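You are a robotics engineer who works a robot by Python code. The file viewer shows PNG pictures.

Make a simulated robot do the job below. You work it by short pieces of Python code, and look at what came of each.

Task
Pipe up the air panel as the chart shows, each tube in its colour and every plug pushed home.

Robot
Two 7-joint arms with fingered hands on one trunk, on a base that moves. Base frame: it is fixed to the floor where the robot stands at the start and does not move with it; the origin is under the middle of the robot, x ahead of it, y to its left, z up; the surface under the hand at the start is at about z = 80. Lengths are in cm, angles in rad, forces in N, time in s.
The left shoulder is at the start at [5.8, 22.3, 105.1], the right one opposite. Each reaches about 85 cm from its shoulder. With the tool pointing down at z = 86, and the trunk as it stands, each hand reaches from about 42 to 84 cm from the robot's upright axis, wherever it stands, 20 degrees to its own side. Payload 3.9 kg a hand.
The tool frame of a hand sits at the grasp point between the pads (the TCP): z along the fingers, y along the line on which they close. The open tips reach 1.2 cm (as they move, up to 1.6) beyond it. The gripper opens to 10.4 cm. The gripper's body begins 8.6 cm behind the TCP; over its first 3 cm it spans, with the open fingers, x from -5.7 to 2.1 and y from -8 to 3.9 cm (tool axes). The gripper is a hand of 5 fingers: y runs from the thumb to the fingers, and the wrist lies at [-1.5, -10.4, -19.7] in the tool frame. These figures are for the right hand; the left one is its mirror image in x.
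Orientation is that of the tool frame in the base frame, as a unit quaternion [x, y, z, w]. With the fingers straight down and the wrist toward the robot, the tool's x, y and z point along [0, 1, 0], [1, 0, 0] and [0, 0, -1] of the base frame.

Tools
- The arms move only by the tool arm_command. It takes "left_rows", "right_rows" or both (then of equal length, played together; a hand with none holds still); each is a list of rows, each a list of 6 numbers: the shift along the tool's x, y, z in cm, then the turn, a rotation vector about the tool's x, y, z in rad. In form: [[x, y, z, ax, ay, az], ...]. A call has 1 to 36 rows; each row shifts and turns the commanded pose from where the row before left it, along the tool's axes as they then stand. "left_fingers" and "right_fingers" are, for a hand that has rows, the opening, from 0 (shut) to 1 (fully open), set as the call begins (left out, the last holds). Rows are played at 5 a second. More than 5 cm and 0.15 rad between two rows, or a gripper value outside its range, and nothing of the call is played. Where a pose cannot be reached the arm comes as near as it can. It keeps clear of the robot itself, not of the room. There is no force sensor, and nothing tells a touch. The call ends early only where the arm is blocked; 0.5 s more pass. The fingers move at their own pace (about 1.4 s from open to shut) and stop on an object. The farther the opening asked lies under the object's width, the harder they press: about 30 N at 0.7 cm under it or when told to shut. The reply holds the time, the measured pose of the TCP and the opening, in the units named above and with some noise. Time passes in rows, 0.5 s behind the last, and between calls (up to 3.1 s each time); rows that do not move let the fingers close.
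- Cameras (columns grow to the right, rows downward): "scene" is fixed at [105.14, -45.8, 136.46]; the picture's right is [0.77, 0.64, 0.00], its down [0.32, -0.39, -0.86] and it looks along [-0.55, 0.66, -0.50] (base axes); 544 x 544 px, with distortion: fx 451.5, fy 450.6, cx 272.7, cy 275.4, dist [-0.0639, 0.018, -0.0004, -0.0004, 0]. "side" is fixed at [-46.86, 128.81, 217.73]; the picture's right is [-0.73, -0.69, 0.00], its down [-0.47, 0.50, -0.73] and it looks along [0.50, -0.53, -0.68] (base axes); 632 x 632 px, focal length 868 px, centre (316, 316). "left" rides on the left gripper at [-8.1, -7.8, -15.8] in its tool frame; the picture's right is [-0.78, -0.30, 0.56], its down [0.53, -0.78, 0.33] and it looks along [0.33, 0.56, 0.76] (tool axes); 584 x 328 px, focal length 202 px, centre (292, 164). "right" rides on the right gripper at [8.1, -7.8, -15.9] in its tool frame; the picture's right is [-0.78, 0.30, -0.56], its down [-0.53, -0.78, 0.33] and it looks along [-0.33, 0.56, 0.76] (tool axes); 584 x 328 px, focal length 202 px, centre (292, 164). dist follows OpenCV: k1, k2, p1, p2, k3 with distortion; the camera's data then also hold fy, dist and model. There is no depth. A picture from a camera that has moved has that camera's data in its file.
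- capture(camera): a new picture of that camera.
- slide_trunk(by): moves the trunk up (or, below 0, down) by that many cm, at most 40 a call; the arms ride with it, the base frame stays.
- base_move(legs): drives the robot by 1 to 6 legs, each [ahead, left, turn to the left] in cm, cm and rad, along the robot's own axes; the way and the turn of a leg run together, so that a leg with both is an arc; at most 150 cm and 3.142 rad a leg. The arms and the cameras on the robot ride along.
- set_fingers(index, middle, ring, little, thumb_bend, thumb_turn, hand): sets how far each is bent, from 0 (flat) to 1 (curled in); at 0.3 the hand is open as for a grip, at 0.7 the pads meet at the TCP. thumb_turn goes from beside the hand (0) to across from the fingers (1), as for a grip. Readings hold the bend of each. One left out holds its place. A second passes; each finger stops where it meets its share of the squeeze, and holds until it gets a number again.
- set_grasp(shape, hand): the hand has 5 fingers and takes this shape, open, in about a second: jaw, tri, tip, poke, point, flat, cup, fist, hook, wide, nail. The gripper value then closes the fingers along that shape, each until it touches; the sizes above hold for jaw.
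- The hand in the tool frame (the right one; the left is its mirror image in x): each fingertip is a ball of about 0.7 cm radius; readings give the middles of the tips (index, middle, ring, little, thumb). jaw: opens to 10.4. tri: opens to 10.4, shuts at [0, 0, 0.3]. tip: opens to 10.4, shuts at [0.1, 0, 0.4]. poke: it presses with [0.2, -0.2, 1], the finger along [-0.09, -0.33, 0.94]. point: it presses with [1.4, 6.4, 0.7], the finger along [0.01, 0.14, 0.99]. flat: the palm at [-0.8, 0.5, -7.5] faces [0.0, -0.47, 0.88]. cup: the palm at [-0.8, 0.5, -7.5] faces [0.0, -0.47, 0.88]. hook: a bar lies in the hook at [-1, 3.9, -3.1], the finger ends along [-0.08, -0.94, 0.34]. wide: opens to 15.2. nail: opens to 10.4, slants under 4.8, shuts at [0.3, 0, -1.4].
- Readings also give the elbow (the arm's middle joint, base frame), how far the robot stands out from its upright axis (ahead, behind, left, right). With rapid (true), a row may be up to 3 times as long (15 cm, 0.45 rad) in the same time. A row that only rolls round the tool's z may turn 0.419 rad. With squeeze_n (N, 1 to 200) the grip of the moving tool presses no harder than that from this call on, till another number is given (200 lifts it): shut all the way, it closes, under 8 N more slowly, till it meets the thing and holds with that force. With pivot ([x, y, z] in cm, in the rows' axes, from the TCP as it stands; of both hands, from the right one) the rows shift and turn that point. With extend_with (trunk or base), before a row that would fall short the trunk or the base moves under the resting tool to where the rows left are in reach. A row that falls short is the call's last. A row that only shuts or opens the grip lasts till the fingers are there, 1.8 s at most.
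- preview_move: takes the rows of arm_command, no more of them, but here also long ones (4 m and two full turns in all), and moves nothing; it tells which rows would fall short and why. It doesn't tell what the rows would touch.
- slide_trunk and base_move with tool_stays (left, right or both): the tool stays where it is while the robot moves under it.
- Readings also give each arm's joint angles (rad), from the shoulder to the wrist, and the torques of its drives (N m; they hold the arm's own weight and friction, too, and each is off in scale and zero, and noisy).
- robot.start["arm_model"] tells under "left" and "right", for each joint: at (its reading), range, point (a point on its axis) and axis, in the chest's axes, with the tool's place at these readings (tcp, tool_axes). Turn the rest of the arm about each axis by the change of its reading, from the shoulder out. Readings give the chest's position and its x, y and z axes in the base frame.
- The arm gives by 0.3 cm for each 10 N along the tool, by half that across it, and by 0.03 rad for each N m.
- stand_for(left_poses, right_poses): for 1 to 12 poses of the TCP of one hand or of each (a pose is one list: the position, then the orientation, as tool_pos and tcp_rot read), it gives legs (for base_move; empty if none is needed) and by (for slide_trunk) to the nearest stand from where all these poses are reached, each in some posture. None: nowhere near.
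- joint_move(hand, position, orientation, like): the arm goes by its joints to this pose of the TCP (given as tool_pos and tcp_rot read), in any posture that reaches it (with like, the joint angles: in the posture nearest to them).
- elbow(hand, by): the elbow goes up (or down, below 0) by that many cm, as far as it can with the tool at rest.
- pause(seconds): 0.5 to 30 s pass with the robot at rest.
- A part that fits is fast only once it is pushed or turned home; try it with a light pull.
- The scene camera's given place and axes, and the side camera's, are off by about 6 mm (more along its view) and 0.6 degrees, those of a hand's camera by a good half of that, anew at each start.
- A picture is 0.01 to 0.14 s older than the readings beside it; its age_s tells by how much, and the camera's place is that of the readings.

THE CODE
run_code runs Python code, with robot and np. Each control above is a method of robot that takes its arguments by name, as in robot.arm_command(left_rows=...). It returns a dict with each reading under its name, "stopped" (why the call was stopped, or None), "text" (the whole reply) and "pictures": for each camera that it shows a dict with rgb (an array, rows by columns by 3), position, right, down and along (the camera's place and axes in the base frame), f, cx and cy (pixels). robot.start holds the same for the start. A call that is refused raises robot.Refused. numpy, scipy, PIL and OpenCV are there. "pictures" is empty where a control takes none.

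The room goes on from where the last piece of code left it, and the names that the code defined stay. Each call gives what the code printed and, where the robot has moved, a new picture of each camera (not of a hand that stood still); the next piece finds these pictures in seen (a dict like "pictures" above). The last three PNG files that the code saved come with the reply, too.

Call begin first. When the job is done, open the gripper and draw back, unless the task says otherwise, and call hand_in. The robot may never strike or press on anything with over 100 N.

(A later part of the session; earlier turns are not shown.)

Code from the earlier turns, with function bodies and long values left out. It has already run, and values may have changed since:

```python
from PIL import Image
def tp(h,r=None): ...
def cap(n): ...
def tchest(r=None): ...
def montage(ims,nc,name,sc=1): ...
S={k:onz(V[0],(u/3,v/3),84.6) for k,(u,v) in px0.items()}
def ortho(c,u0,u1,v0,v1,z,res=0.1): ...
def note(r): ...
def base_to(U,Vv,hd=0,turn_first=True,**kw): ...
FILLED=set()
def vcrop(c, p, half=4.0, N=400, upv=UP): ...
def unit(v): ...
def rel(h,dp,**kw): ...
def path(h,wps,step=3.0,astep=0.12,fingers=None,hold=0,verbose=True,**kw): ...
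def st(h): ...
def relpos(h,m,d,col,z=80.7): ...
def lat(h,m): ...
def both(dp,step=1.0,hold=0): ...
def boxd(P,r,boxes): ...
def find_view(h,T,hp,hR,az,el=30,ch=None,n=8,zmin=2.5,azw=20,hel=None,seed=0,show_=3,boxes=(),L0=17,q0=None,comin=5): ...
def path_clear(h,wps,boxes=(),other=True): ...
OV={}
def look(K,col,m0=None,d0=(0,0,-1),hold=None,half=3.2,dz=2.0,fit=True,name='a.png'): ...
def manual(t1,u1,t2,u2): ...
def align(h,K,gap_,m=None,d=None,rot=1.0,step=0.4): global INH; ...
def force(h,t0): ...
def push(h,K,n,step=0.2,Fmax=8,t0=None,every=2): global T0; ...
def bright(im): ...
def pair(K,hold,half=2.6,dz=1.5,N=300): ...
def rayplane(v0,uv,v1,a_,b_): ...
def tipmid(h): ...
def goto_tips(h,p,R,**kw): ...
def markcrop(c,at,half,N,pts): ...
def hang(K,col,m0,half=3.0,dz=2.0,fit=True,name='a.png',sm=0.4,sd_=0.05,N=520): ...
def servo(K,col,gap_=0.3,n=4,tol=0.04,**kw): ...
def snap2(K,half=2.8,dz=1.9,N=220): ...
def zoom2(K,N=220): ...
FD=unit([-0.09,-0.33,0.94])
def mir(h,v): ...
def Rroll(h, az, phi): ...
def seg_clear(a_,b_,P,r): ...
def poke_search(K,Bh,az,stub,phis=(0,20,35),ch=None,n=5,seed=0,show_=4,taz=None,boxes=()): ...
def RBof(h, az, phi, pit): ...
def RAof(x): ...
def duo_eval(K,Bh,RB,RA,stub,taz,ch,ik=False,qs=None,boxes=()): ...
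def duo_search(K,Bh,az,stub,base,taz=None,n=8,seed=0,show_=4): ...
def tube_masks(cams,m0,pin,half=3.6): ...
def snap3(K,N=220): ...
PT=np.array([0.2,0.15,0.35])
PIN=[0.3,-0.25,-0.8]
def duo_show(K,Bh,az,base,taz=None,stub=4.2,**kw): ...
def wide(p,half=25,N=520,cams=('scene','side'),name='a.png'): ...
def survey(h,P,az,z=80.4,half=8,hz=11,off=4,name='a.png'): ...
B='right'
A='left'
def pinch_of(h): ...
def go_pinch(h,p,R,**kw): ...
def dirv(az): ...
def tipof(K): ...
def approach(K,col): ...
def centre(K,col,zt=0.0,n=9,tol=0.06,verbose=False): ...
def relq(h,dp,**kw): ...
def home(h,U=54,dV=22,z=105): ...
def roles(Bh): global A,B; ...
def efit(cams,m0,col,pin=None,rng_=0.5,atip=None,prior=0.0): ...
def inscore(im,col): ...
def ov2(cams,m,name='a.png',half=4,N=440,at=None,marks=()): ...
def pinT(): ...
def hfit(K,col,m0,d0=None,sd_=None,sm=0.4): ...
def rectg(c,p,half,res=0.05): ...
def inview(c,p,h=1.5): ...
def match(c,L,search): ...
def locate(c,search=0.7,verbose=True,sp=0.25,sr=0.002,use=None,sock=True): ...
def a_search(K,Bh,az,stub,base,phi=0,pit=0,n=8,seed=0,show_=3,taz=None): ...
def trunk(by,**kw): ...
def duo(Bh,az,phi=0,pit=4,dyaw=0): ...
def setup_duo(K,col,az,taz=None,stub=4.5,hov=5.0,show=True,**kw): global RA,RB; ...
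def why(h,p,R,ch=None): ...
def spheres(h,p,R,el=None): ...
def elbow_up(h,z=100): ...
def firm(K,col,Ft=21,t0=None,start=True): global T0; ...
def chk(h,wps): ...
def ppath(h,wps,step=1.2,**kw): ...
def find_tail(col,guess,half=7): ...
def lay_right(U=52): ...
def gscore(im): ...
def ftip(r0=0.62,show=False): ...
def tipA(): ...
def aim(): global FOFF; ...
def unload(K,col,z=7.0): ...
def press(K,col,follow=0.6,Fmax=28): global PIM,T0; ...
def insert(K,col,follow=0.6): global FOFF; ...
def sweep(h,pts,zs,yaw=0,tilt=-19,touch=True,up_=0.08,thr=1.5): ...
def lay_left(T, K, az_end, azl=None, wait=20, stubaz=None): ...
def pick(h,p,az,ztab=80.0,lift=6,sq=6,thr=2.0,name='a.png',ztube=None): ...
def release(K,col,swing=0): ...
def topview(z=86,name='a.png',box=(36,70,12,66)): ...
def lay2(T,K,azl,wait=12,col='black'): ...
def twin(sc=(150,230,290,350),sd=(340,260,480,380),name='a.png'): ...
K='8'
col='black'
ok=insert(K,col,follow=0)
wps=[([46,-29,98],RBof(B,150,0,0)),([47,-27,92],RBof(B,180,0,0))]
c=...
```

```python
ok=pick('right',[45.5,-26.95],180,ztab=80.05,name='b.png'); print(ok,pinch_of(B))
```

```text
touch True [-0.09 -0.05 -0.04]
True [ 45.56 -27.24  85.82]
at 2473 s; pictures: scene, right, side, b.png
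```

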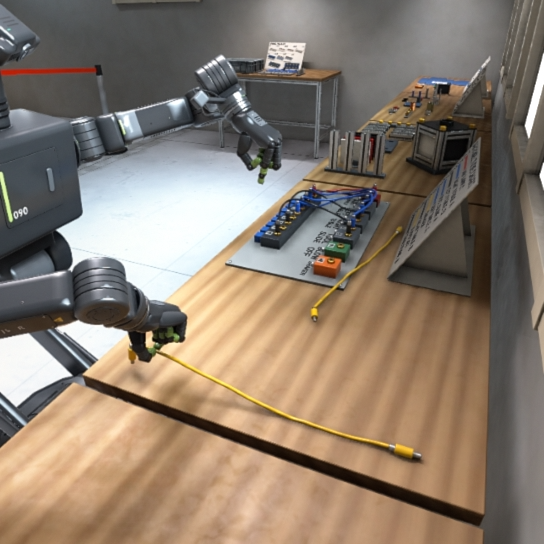

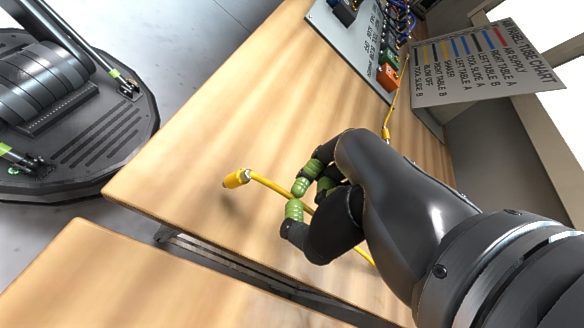

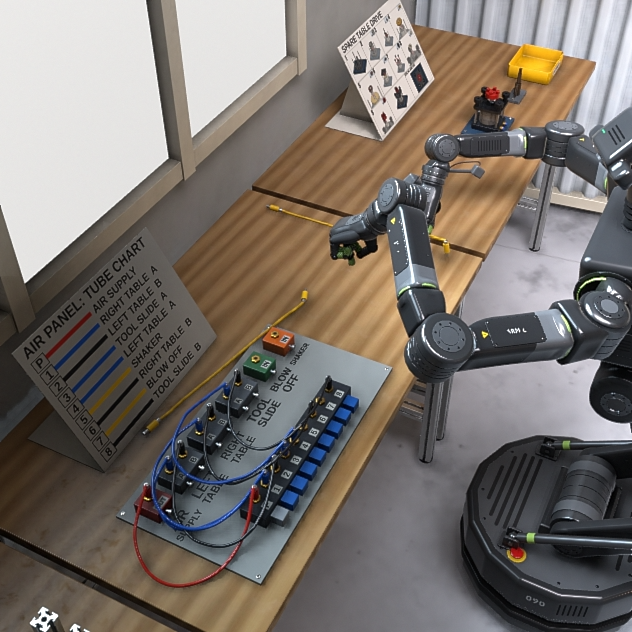

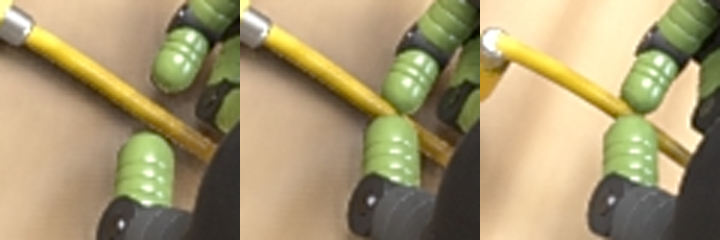

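```python
K='7'; col='yellow'
ppath(B,[([50,-24,98],RBof(B,165,6,0)),([54,-18,112],RBof(B,118,12,0))])
trunk(16); print(pinch_of(B),tchest()[0])
base_to(-8,0); print(pinch_of(B))
base_to(-8,12,tool_stays='right')
T3,u=lay2([53,-18],K,108,wait=15)
```

```text
chest z 125.2
[ 54.11 -17.96 127.85] [ -8.32 -10.45 125.18]
base [-7.83 -0.31] -0.1
[ 51.73  -7.31 128.09]
base [-8.19 12.45] 0.1
chest z 122.1
chest z 118.4
chest z 114.1
chest z 109.2
[ 48.43  10.85 108.28]
at 2530 s; pictures: scene, right, left, side, a.png
```

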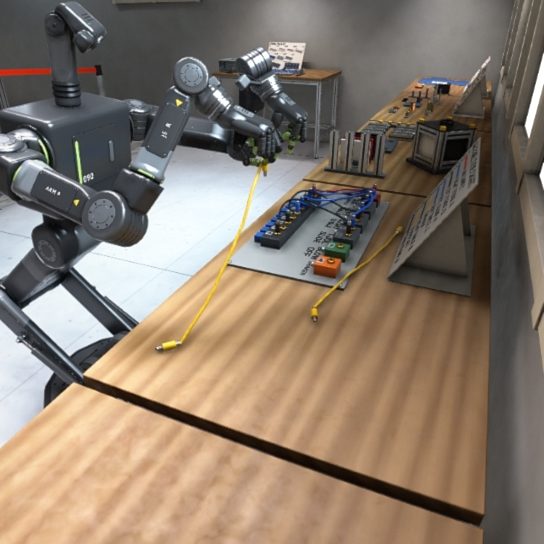

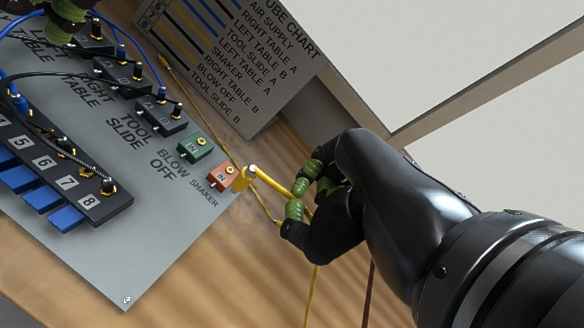

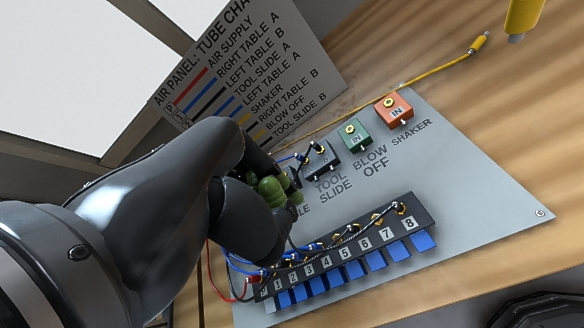

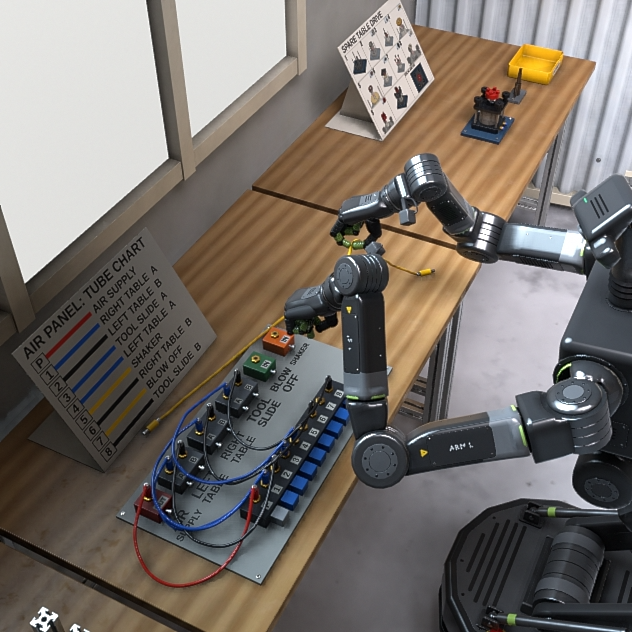

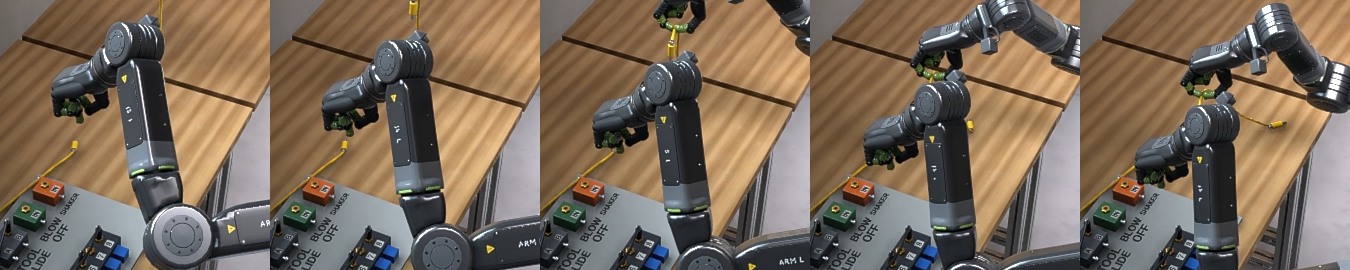

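```python
ppath(B,[([49,16,105.5],RBof(B,112,6,0))],step=0.6); base_to(-16,30,tool_stays='right')
ppath(B,[([49.5,20,101],RBof(B,118,0,-3))],step=0.6)
duo_show(K,'right',118,(-16,30,0),taz=112,stub=4.6,pit=-3)
RB,RA=duo(B,118,pit=-3); offA=RA@mir(A,PT); print('finger dir',RA@mir(A,FD))
def Aw(pts): return [(np.array(p,float)-offA,RA) for p in pts]
push7=[[44,37,100],[46.3,31.6,93],[46.3,31.6,87.3],[42.6,32.2,87.3],[42.0,36.5,87.3]]
print(path_clear(A,Aw(push7)))
```

```text
base [-15.76  30.07] -0.1
7 118 (-16, 30, 0) {'mA': 0.8, 'mB': 0.8, 'ez': 104.5, 'tilt': 16.5, 'co': 1.6, 'cw': 1.6, 'vb': 1.5, 'va': 5.1, 'daz': 18.2, 'elA': 35.6, 'elB': 61.8, 'J': 13.9} [ 1.52  0.69 -1.65  1.68  0.36 -0.28  1.25] [ 1.67  0.35 -1.59  1.32  1.18 -1.01  0.58]
finger dir [ 0.2  -0.21 -0.96]
  to [ 43.9   37.38 100.17] joint margin/world/other/boxes [ 0.52 11.12 13.51  9.  ] q [ 1.61  0.87 -1.42  1.82  1.09 -0.44  0.59]
  to [46.2  31.98 93.17] joint margin/world/other/boxes [ 0.74  5.16 10.19  9.  ] q [ 1.55  0.7  -1.55  1.7   0.67 -0.34  0.95]
  to [46.2  31.98 87.47] joint margin/world/other/boxes [ 0.84  1.66 11.41  9.  ] q [ 1.48  0.68 -1.63  1.65  0.32 -0.26  1.25]
  to [42.5  32.58 87.47] joint margin/world/other/boxes [ 0.71  1.47 13.99  9.  ] q [ 1.5   0.75 -1.68  1.81  0.13 -0.33  1.45]
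  to [41.9  36.88 87.47] joint margin/world/other/boxes [ 0.67  1.67 16.64  9.  ] q [ 1.51  0.87 -1.7   1.84  0.13 -0.25  1.44]
True
at 2543 s; pictures: scene, right, left, side
```

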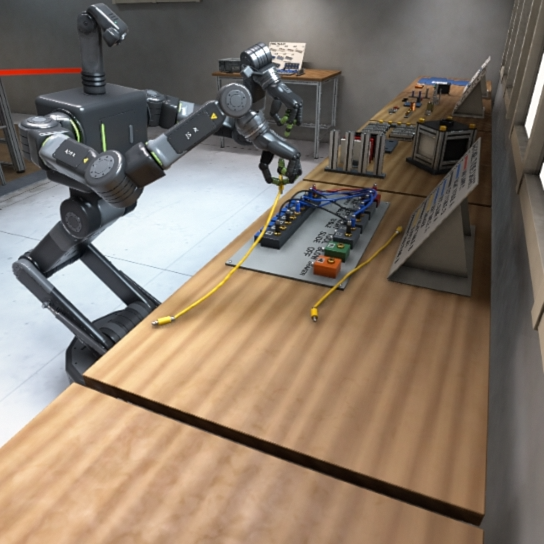

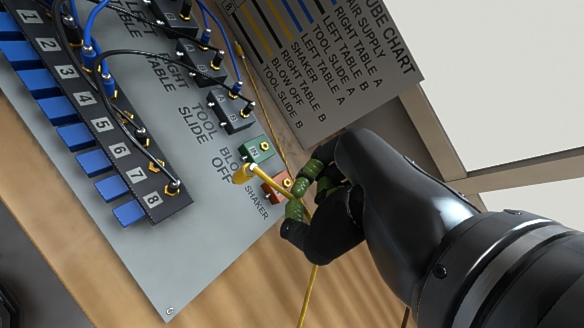

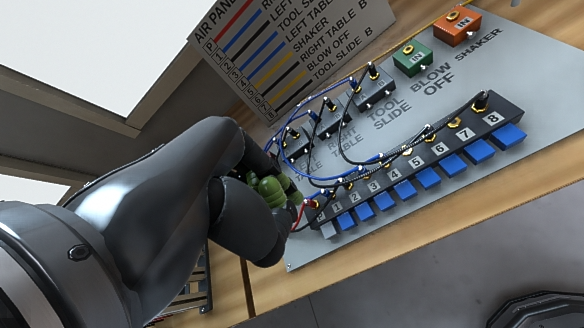

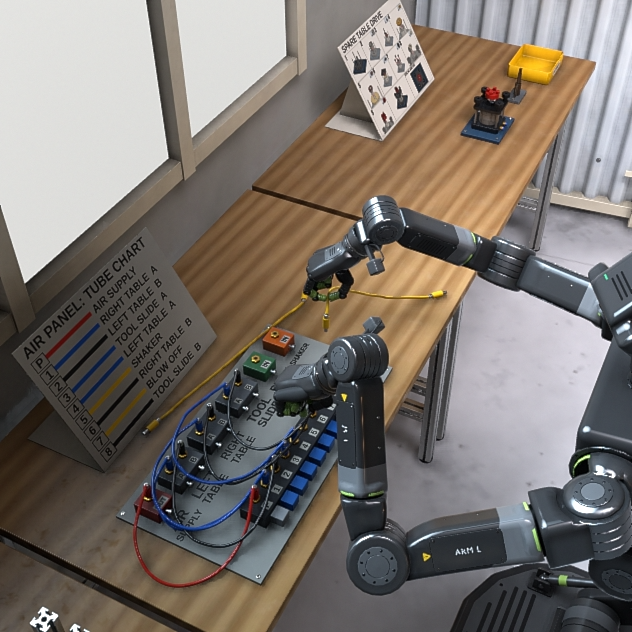

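```python
path(A,Aw(push7[:2]),step=2,verbose=False)
cA=locate(cap(A)); p,Rt=cA['tool_true']; eA=p-tp(A)[0]; print('true-read',eA, 'tip',p+Rt@mir(A,PT))
ims=[]
for q in push7[2:]:
    path(A,Aw([np.array(q)-eA]),step=0.6,verbose=False); cb=locate(cap(B),verbose=False); ca=locate(cap(A),verbose=False)
    ims+= [bright(vcrop(cb,[44.5,33,87],8,400)['rgb']),bright(vcrop(ca,[44.5,33,87],8,400)['rgb'])]
    print(ca['tool_true'][0]+ca['tool_true'][1]@mir(A,PT))
montage(ims[0::2]+ims[1::2],3,'a.png')
```

```text
left locate n 13 rms 0.08 true-read at tcp [ 0.07 -0.04 -0.11]
true-read [ 0.07 -0.04 -0.11] tip [46.39 31.39 92.83]
[46.33 31.73 87.66]
[42.64 32.07 87.26]
[41.72 36.68 87.41]
at 2556 s; pictures: scene, left, side, a.png
```

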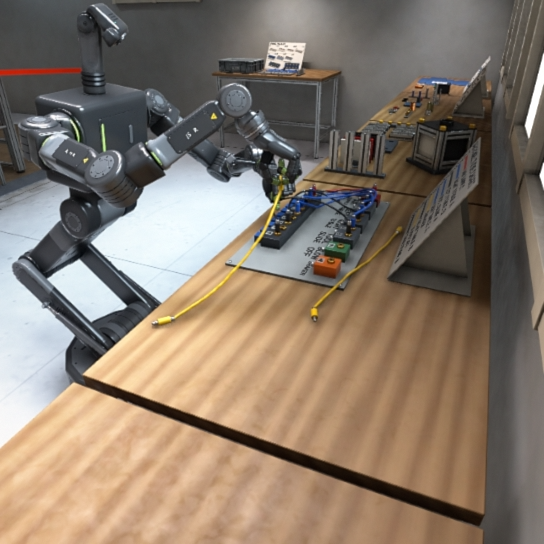

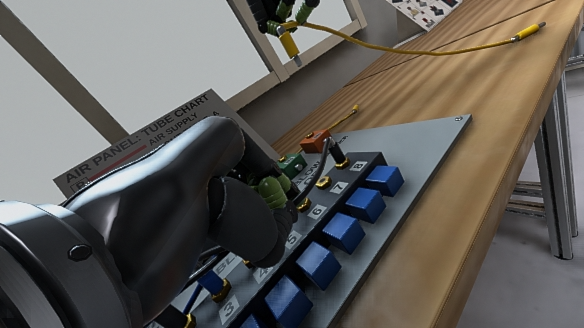

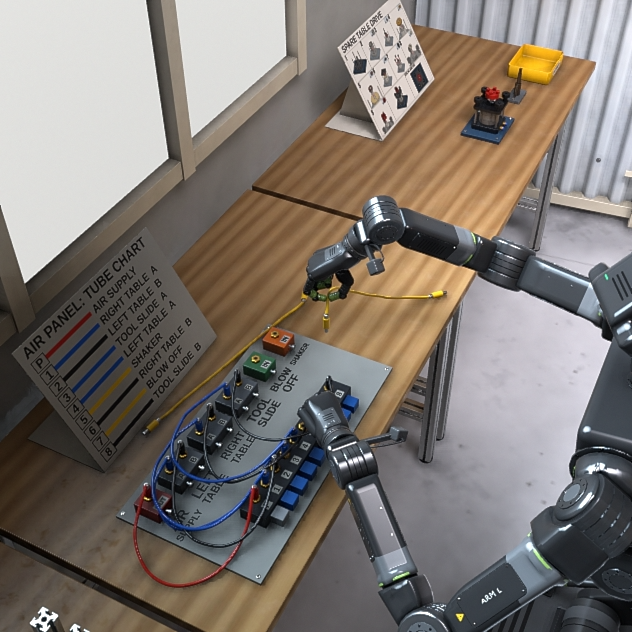

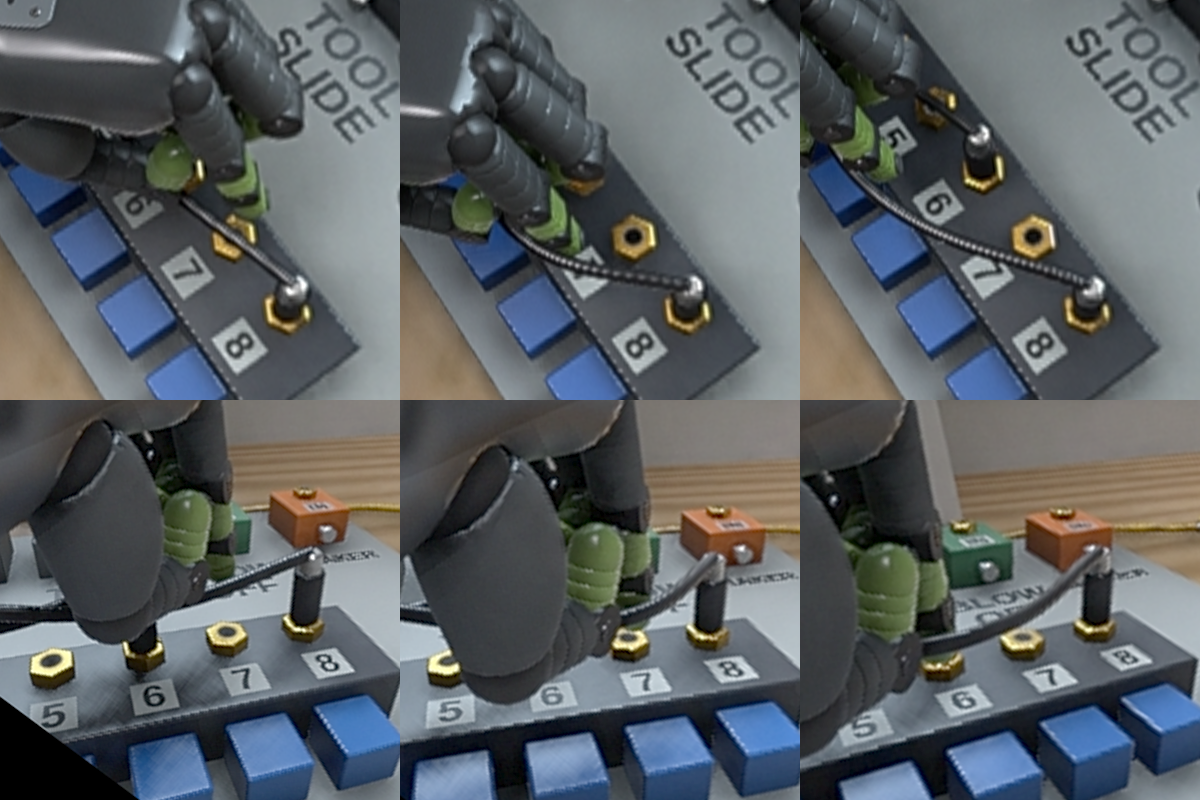

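```python
def setupB(K,col,taz,stub,pit,hov=5.0):
    rise=stub*np.sin(np.radians(pit))+0.3; pin=S[K]+[0,0,4.6+hov-rise]-stub*dirv(taz)
    if not go_pinch(B,pin,RB,step=0.8,astep=0.06,verbose=False): return False
    note(robot.pause(seconds=2)); p,R=tp(B); m0=p+R@mir(B,PIN)+stub*dirv(taz)+[0,0,-2.0+rise]
    m,d=hfit(K,col,m0,sm=1.2); print('fit-prior',m-m0,'tip',tipof(K),'score',round(OV['score'],2),'hinge-pinch',m+[0,0,2]-pinT(),'n',[c['n'] for c in OV['cams']])
    ov2(OV['cams'],m,half=5,N=360); return True
print(setupB(K,col,112,4.6,-3))
```

```text
fit-prior [-0.22  0.22  0.32] tip [-0.49  0.05  5.34] score 0.56 hinge-pinch [-1.87  4.42  0.22] n [19, 5]
True
at 2561 s; pictures: scene, right, side, a.png
```

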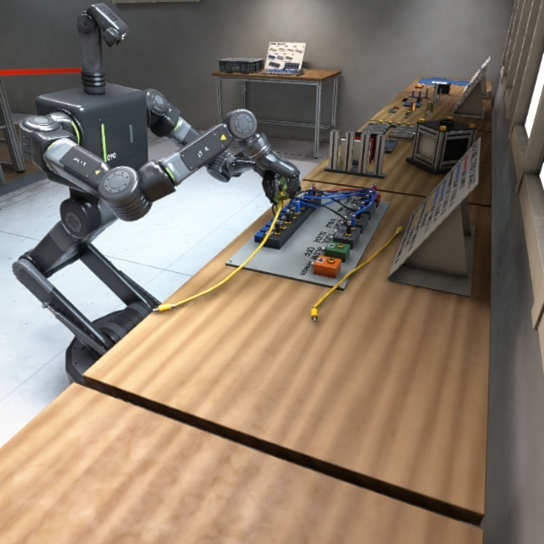

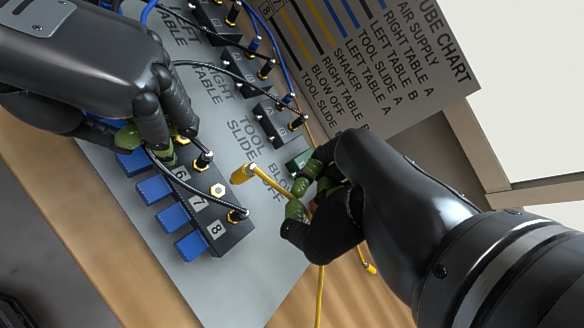

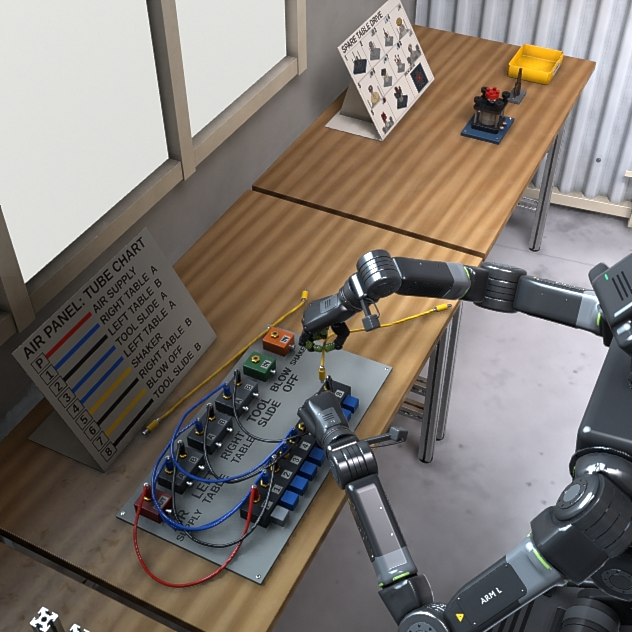

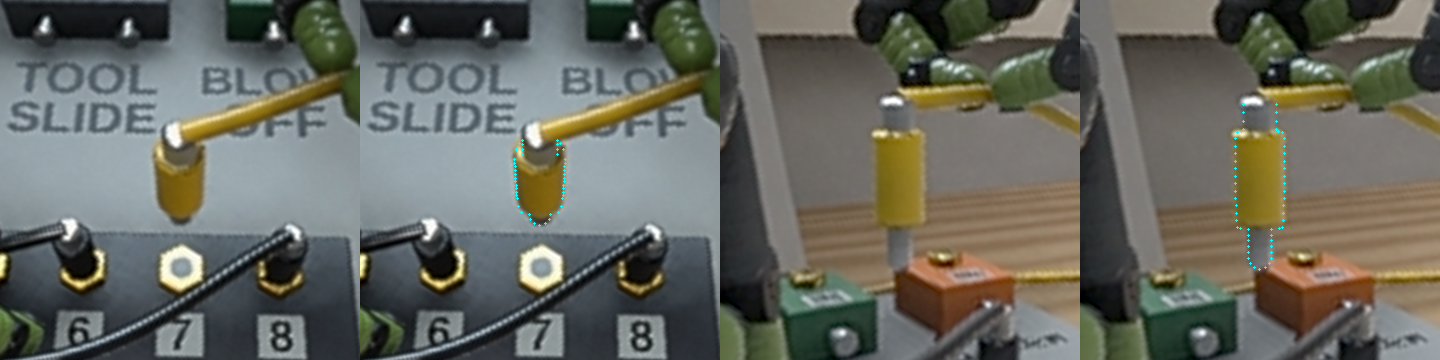

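```python
def approachB(K,col):
    e=-tipof(K)+[0,0,2.0]; rel(B,e,step=0.8,verbose=False,hold=2); hfit(K,col,OV['m']+e,sm=0.6); print(tipof(K))
    e=-tipof(K)+[0,0,0.7]
    if np.linalg.norm(e)>2.6: print('fit jumped',tipof(K)); return False
    rel(B,e,step=0.6,verbose=False); hfit(K,col,OV['m']+e); print('hover tip',tipof(K)); return np.linalg.norm(tipof(K)-[0,0,0.7])<0.8
FOFF=np.zeros(3)
if approachB(K,col): print(centre(K,col,zt=0.15,verbose=True))
ov2(OV['cams'],OV['m'],N=360,marks=[S[K]]); print([c['n'] for c in OV['cams']])
```

```text
[0.18 0.08 1.9 ]
hover tip [ 0.06 -0.06  0.42]
[-0.03  0.03 -0.19] -> [ 0.09 -0.03  0.19]
[-0.05  0.01 -0.03] -> [-0.12  0.15  0.22]
[ 0.07 -0.08  0.05] -> [ 0.01 -0.03  0.24]
centred [ 0.01 -0.03  0.24] after 3
True
[15, 5]
at 2569 s; pictures: scene, right, side, a.png
```

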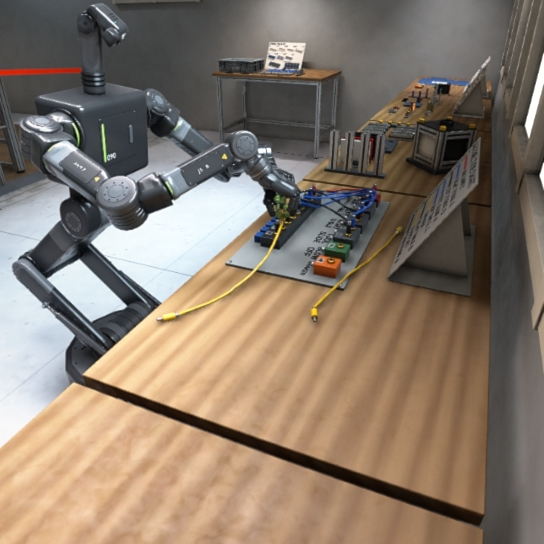

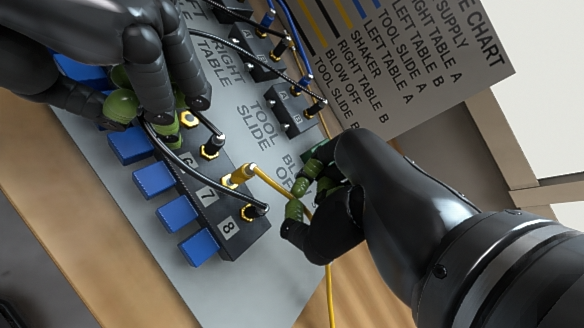

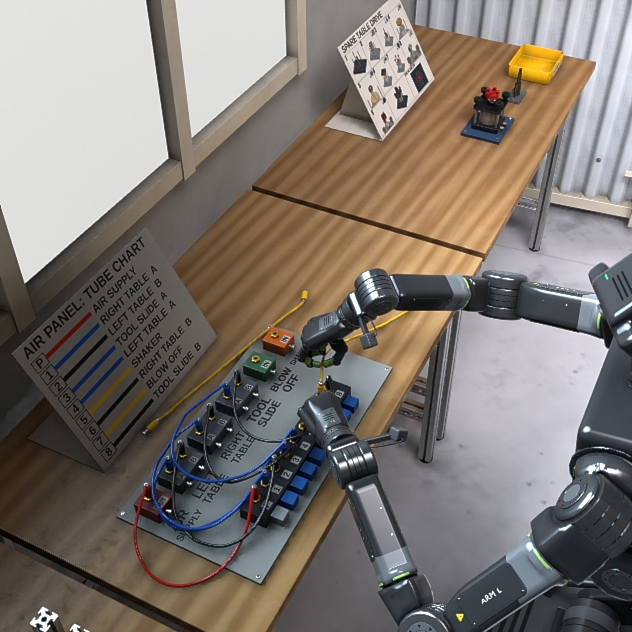

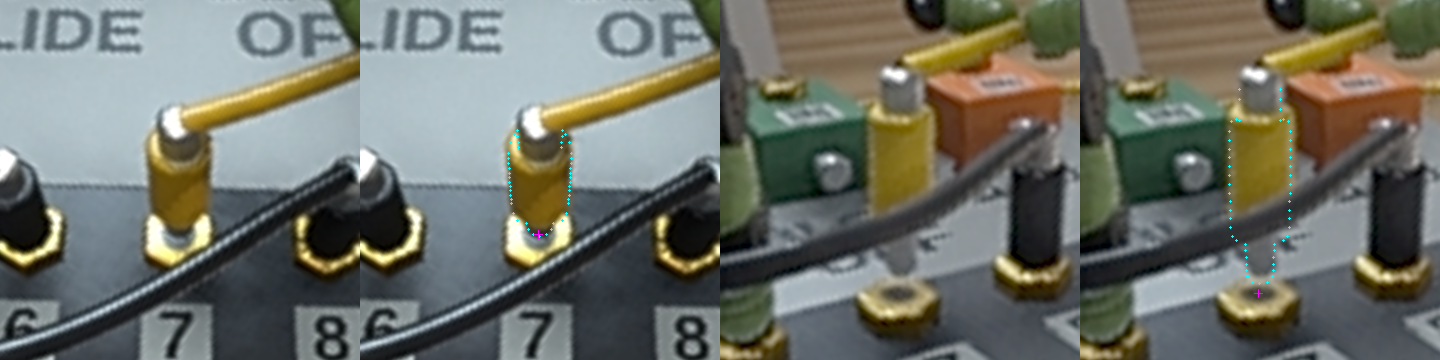

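```python
def zoom(K,half=2.6,N=330,dz=1.2): return [bright(vcrop(c,S[K]+[0,0,dz],half,N)['rgb']) for c in OV['cams']]
ims=[zoom(K)]
for dz in (-0.3,-0.25):
    rel(B,[0,0,dz],verbose=False,hold=4); hfit(K,col,OV['m']+[0,0,dz]); print(tipof(K)); ims.append(zoom(K))
montage([i[0] for i in ims]+[i[1] for i in ims],3,'a.png')
```

```text
[ 0.05 -0.01 -0.1 ]
[ 0.05 -0.01 -0.43]
at 2571 s; pictures: scene, right, side, a.png
```

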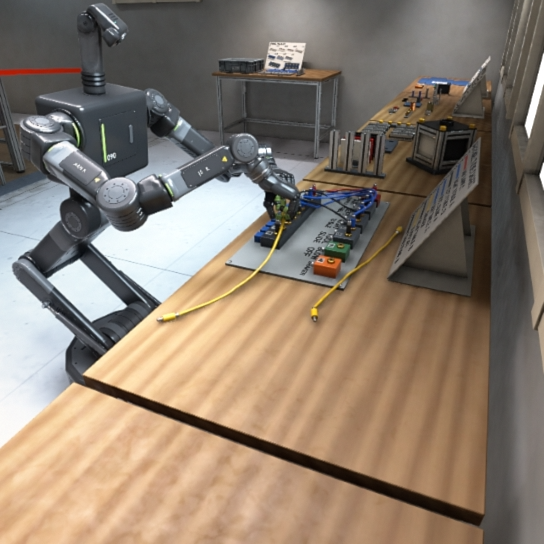

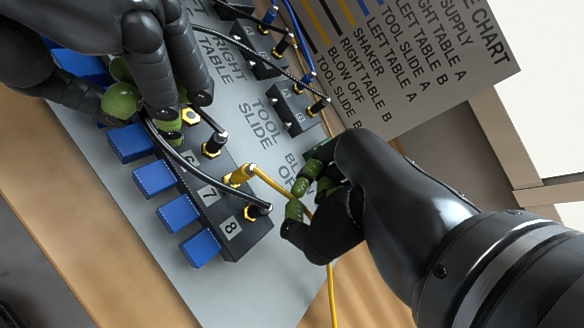

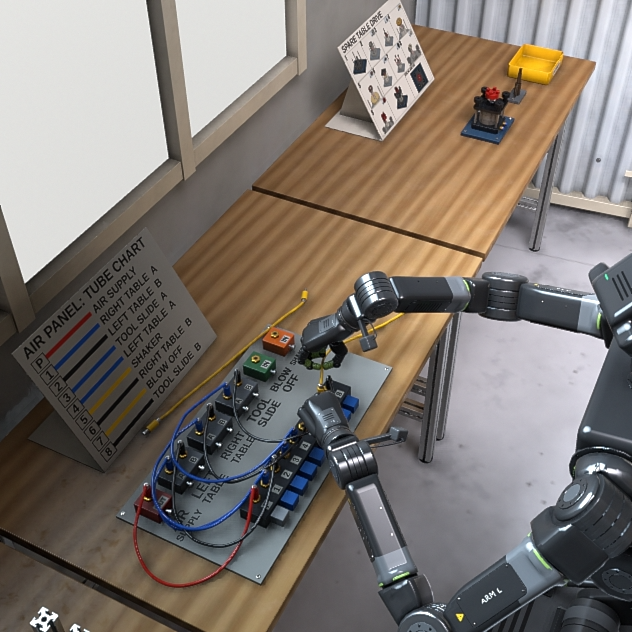

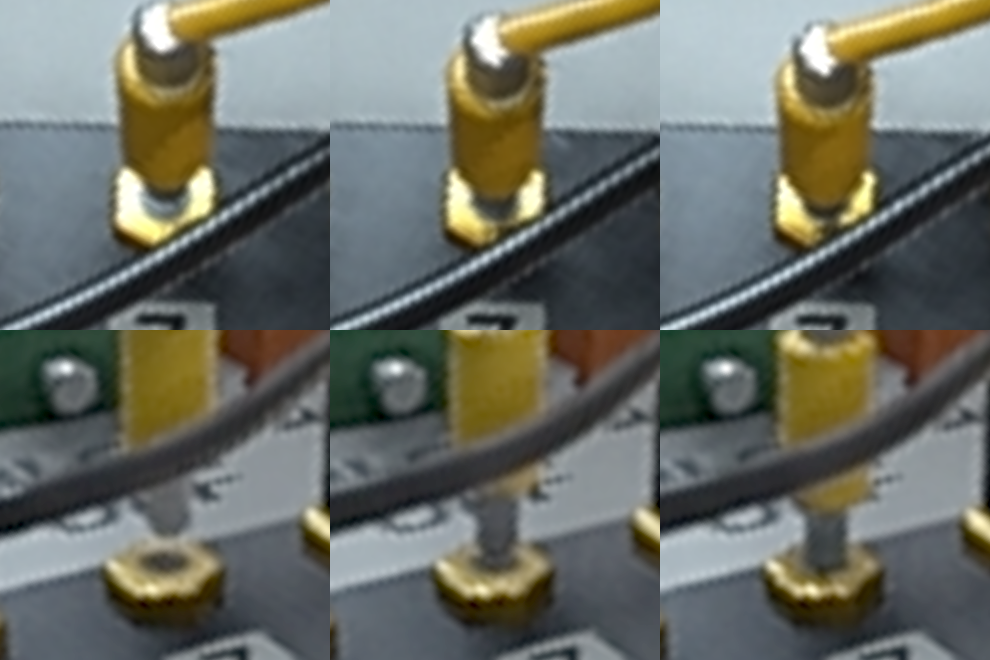

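```python
rel(B,[0,0,-0.1],verbose=False)
path(A,Aw([np.array(q)-eA for q in [[43.2,37.2,87.6],[43.6,37.4,89.0],[44.0,37.4,90.2]]]),step=0.3,verbose=False)
path(A,Aw([np.array(q)-eA for q in [[44.2,35.5,92],S[K]+[0,0,7.0]]]),step=0.8,verbose=False)
hfit(K,col,OV['m']); print(tipof(K),tipA()-S[K],OV['score'],[c['n'] for c in OV['cams']]); ov2(OV['cams'],OV['m'],N=360,marks=[S[K]])
```

```text
[-0.05 -0.03 -0.19] [-0.25  0.09  7.16] 0.48085996598274455 [6, 6]
at 2577 s; pictures: scene, left, side, a.png
```

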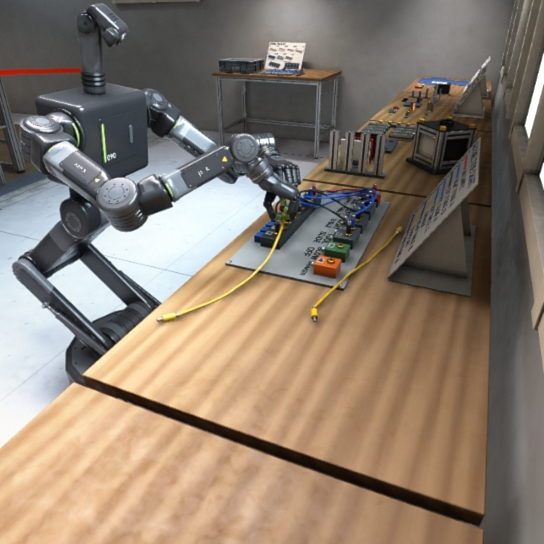

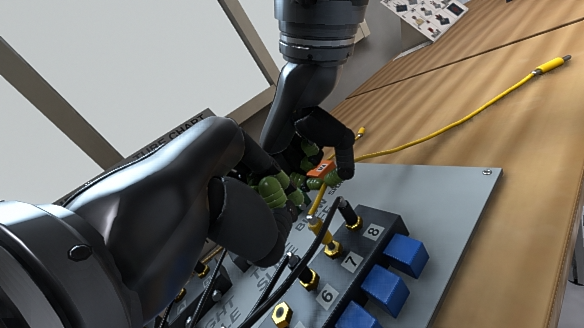

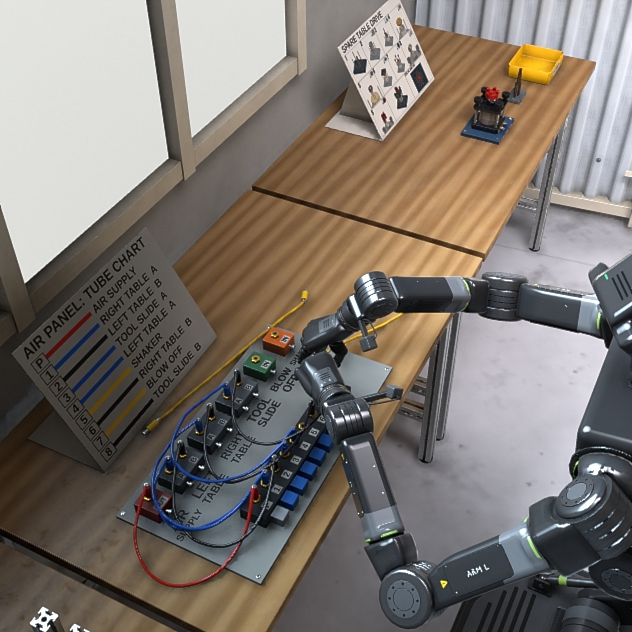

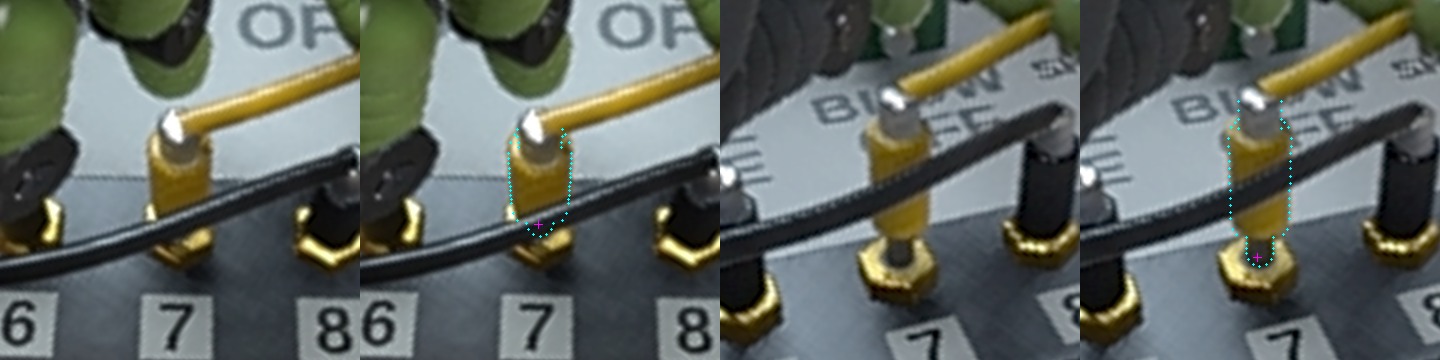

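```python
elbow_up(A,101); hfit(K,col,OV['m']); print(tipof(K)); ok=press(K,col,follow=0); print(ok)
```

```text
elbow [ 13.79  71.79 100.96] [-0.2  -0.02 -0.16]
[ 0.05  0.01 -0.21]
finger offset [0.1  0.05 0.1 ] score 2.0
finger offset [-0.15  0.    0.  ] score 2.0
start tip [ 0.03  0.03 -0.09] A [ 0.1  -0.29  5.61]
F,tip z,A z: [(-0.4, -0.21, 5.48), (1.0, -0.31, 5.25), (2.1, -0.47, 4.8), (3.1, -0.57, 4.93), (3.5, -0.69, 4.75), (4.7, -0.89, 4.47), (7.7, -1.07, 4.53), (9.2, -1.07, 4.1), (11.3, -1.03, 4.08), (10.3, -1.31, 4.08), (12.8, -1.61, 3.7), (15.5, -2.19, 3.76), (18.7, -2.31, 3.66)]
home True free tip [-0.12 -0.03 -2.35]
True
at 2593 s; pictures: scene, left, side, a.png
```

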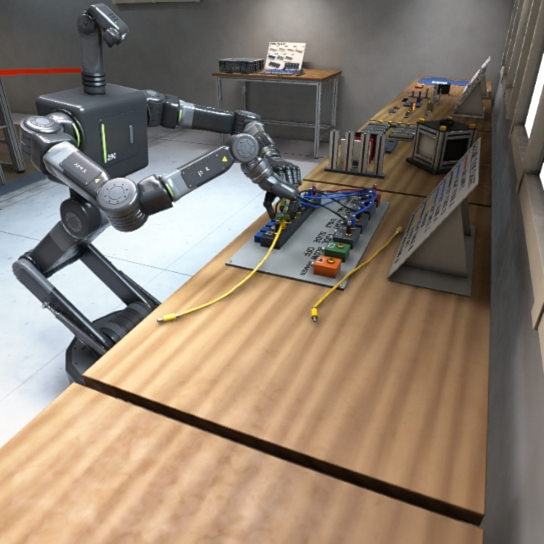

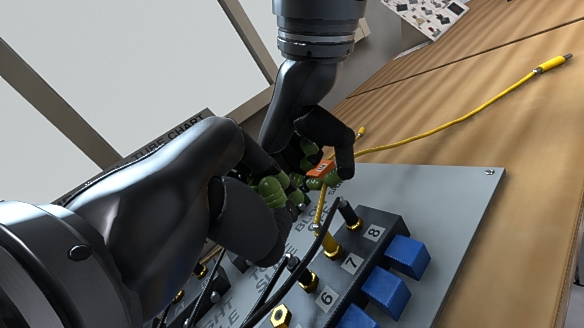

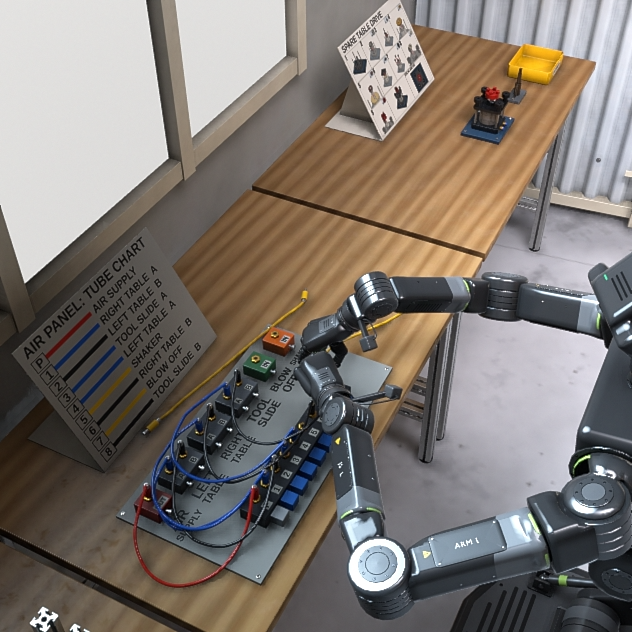

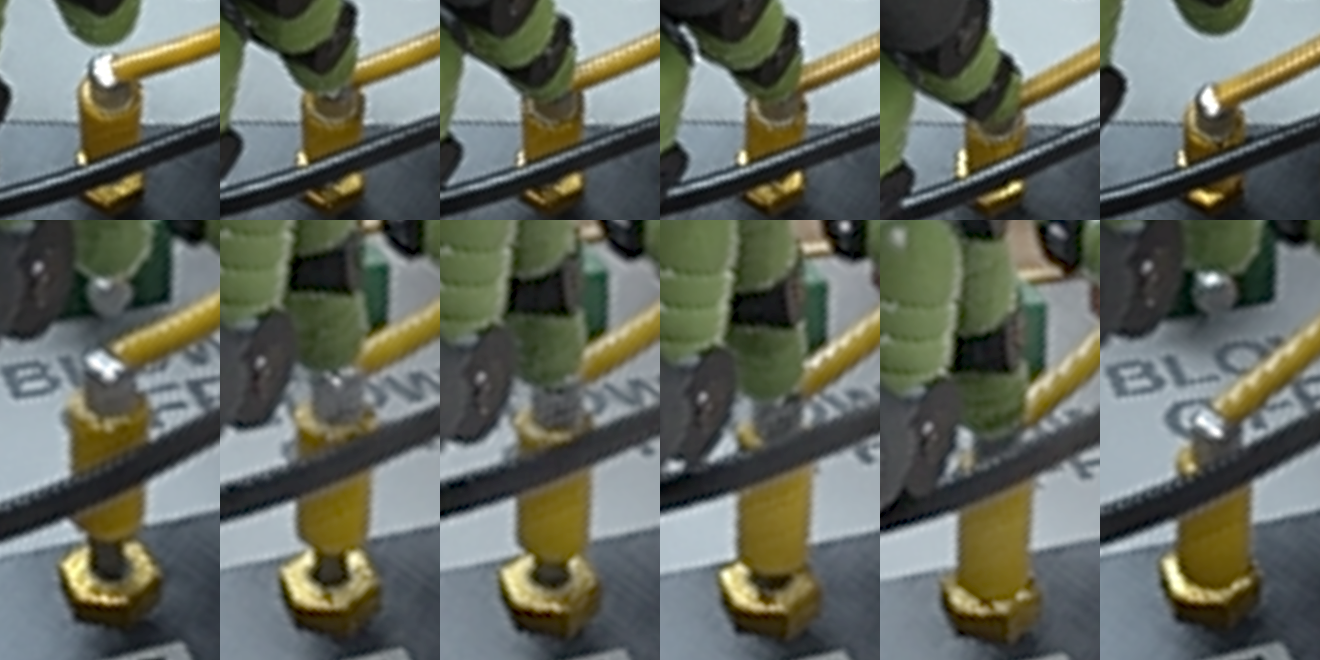

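```python
OV['m']=S[K]+[0,0,2.6-1.3]; i0=snap3(K)
FILLED.add(K); away=unit(np.r_[(S[K]-pinch_of(B))[:2],0])
rel(A,away*3+[0,0,4],step=1.5,verbose=False); rel(B,[0,0,2.2],step=0.6,verbose=False); hfit(K,col,S[K]+[0,0,1.3],sm=0.3); print('tug',tipof(K)); i1=snap3(K)
rel(A,away*6+[0,0,4],step=2,verbose=False); rel(B,[0,0,-1.4],step=0.7,verbose=False)
note(robot.arm_command(**{B+'_rows':[[0.]*6]*4,B+'_fingers':0.2})); rel(B,[0,0,5],step=1.0,verbose=False); rel(B,-away*3+[0,0,6],step=2,verbose=False)
montage([i0,i1],2,'b.png'); home('left',U=54); home('right',U=54); twin((130,210,300,356),(300,250,480,404))
```

```text
tug [-0.07 -0.17 -1.34]
at 2607 s; pictures: scene, right, left, side, b.png, a.png
```

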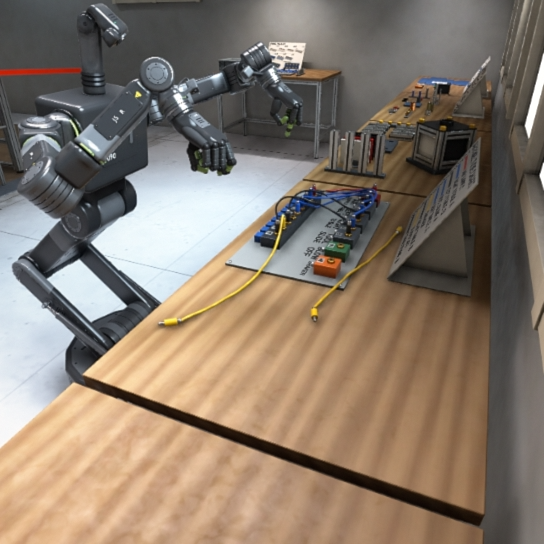

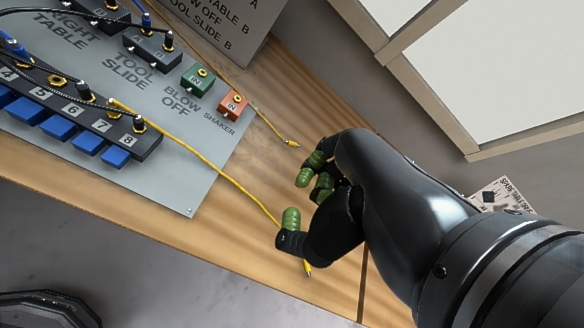

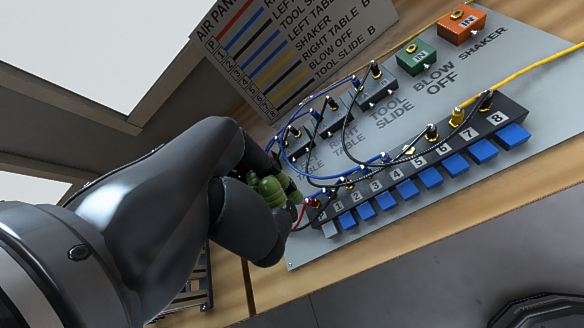

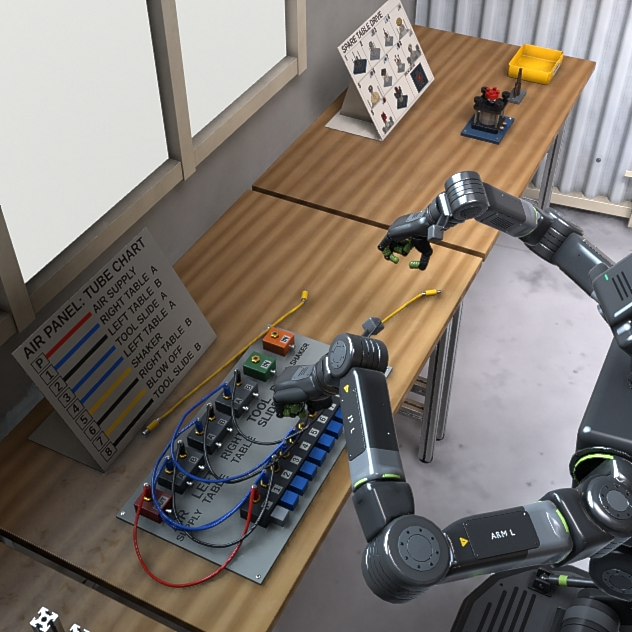

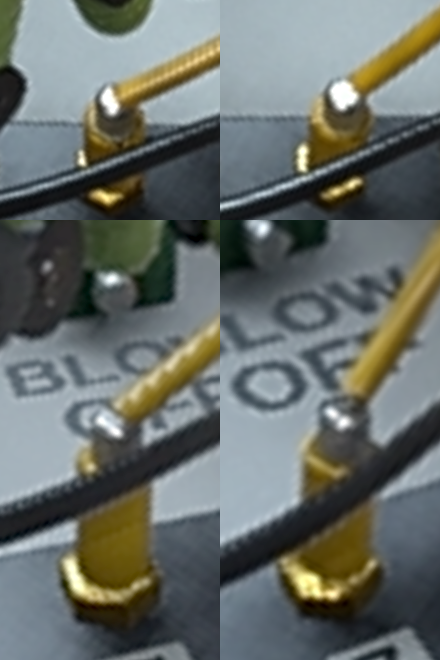

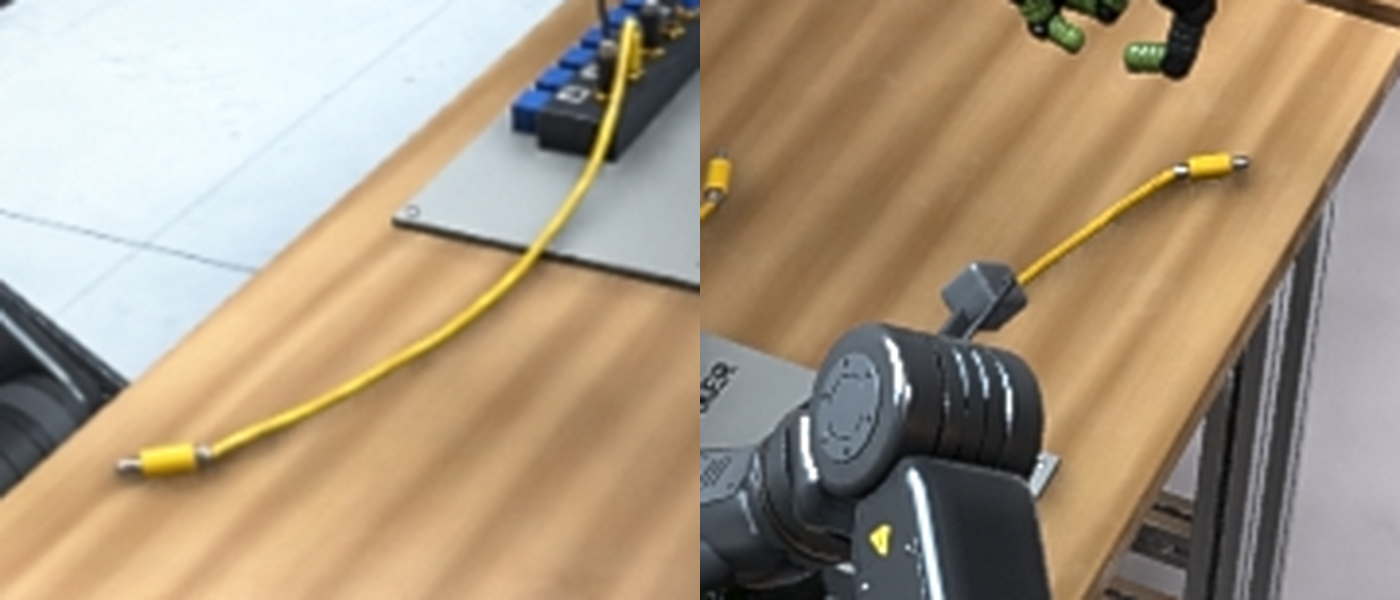

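```python
roles('left'); base_to(-16,-22)
wps=[([44,-3,98],RBof(B,-105,0,0)),([42.5,-5,92],RBof(B,-118,0,0))]
if chk(B,wps):
    ppath(B,wps); c=locate(cap(B)); Image.fromarray(bright(ortho(c,31,49,-17,1,80.5,res=0.025))).save('a.png')
```

```text
base [-16.62 -22.65] -0.1
  to [44.32 -2.77 97.2 ] joint margin/world/other/boxes [ 0.72 17.85 21.66  9.  ] q [ 1.84  0.8  -1.53  1.59  1.34 -1.17  0.59]
  to [42.86 -4.85 91.2 ] joint margin/world/other/boxes [ 0.88 11.85 23.75  9.  ] q [ 1.71  0.82 -1.52  1.63  1.36 -1.02  0.38]
left locate n 3 rms 0.1 true-read at tcp [-0.16  0.09  0.07]
at 2621 s; pictures: scene, right, left, side, a.png
```

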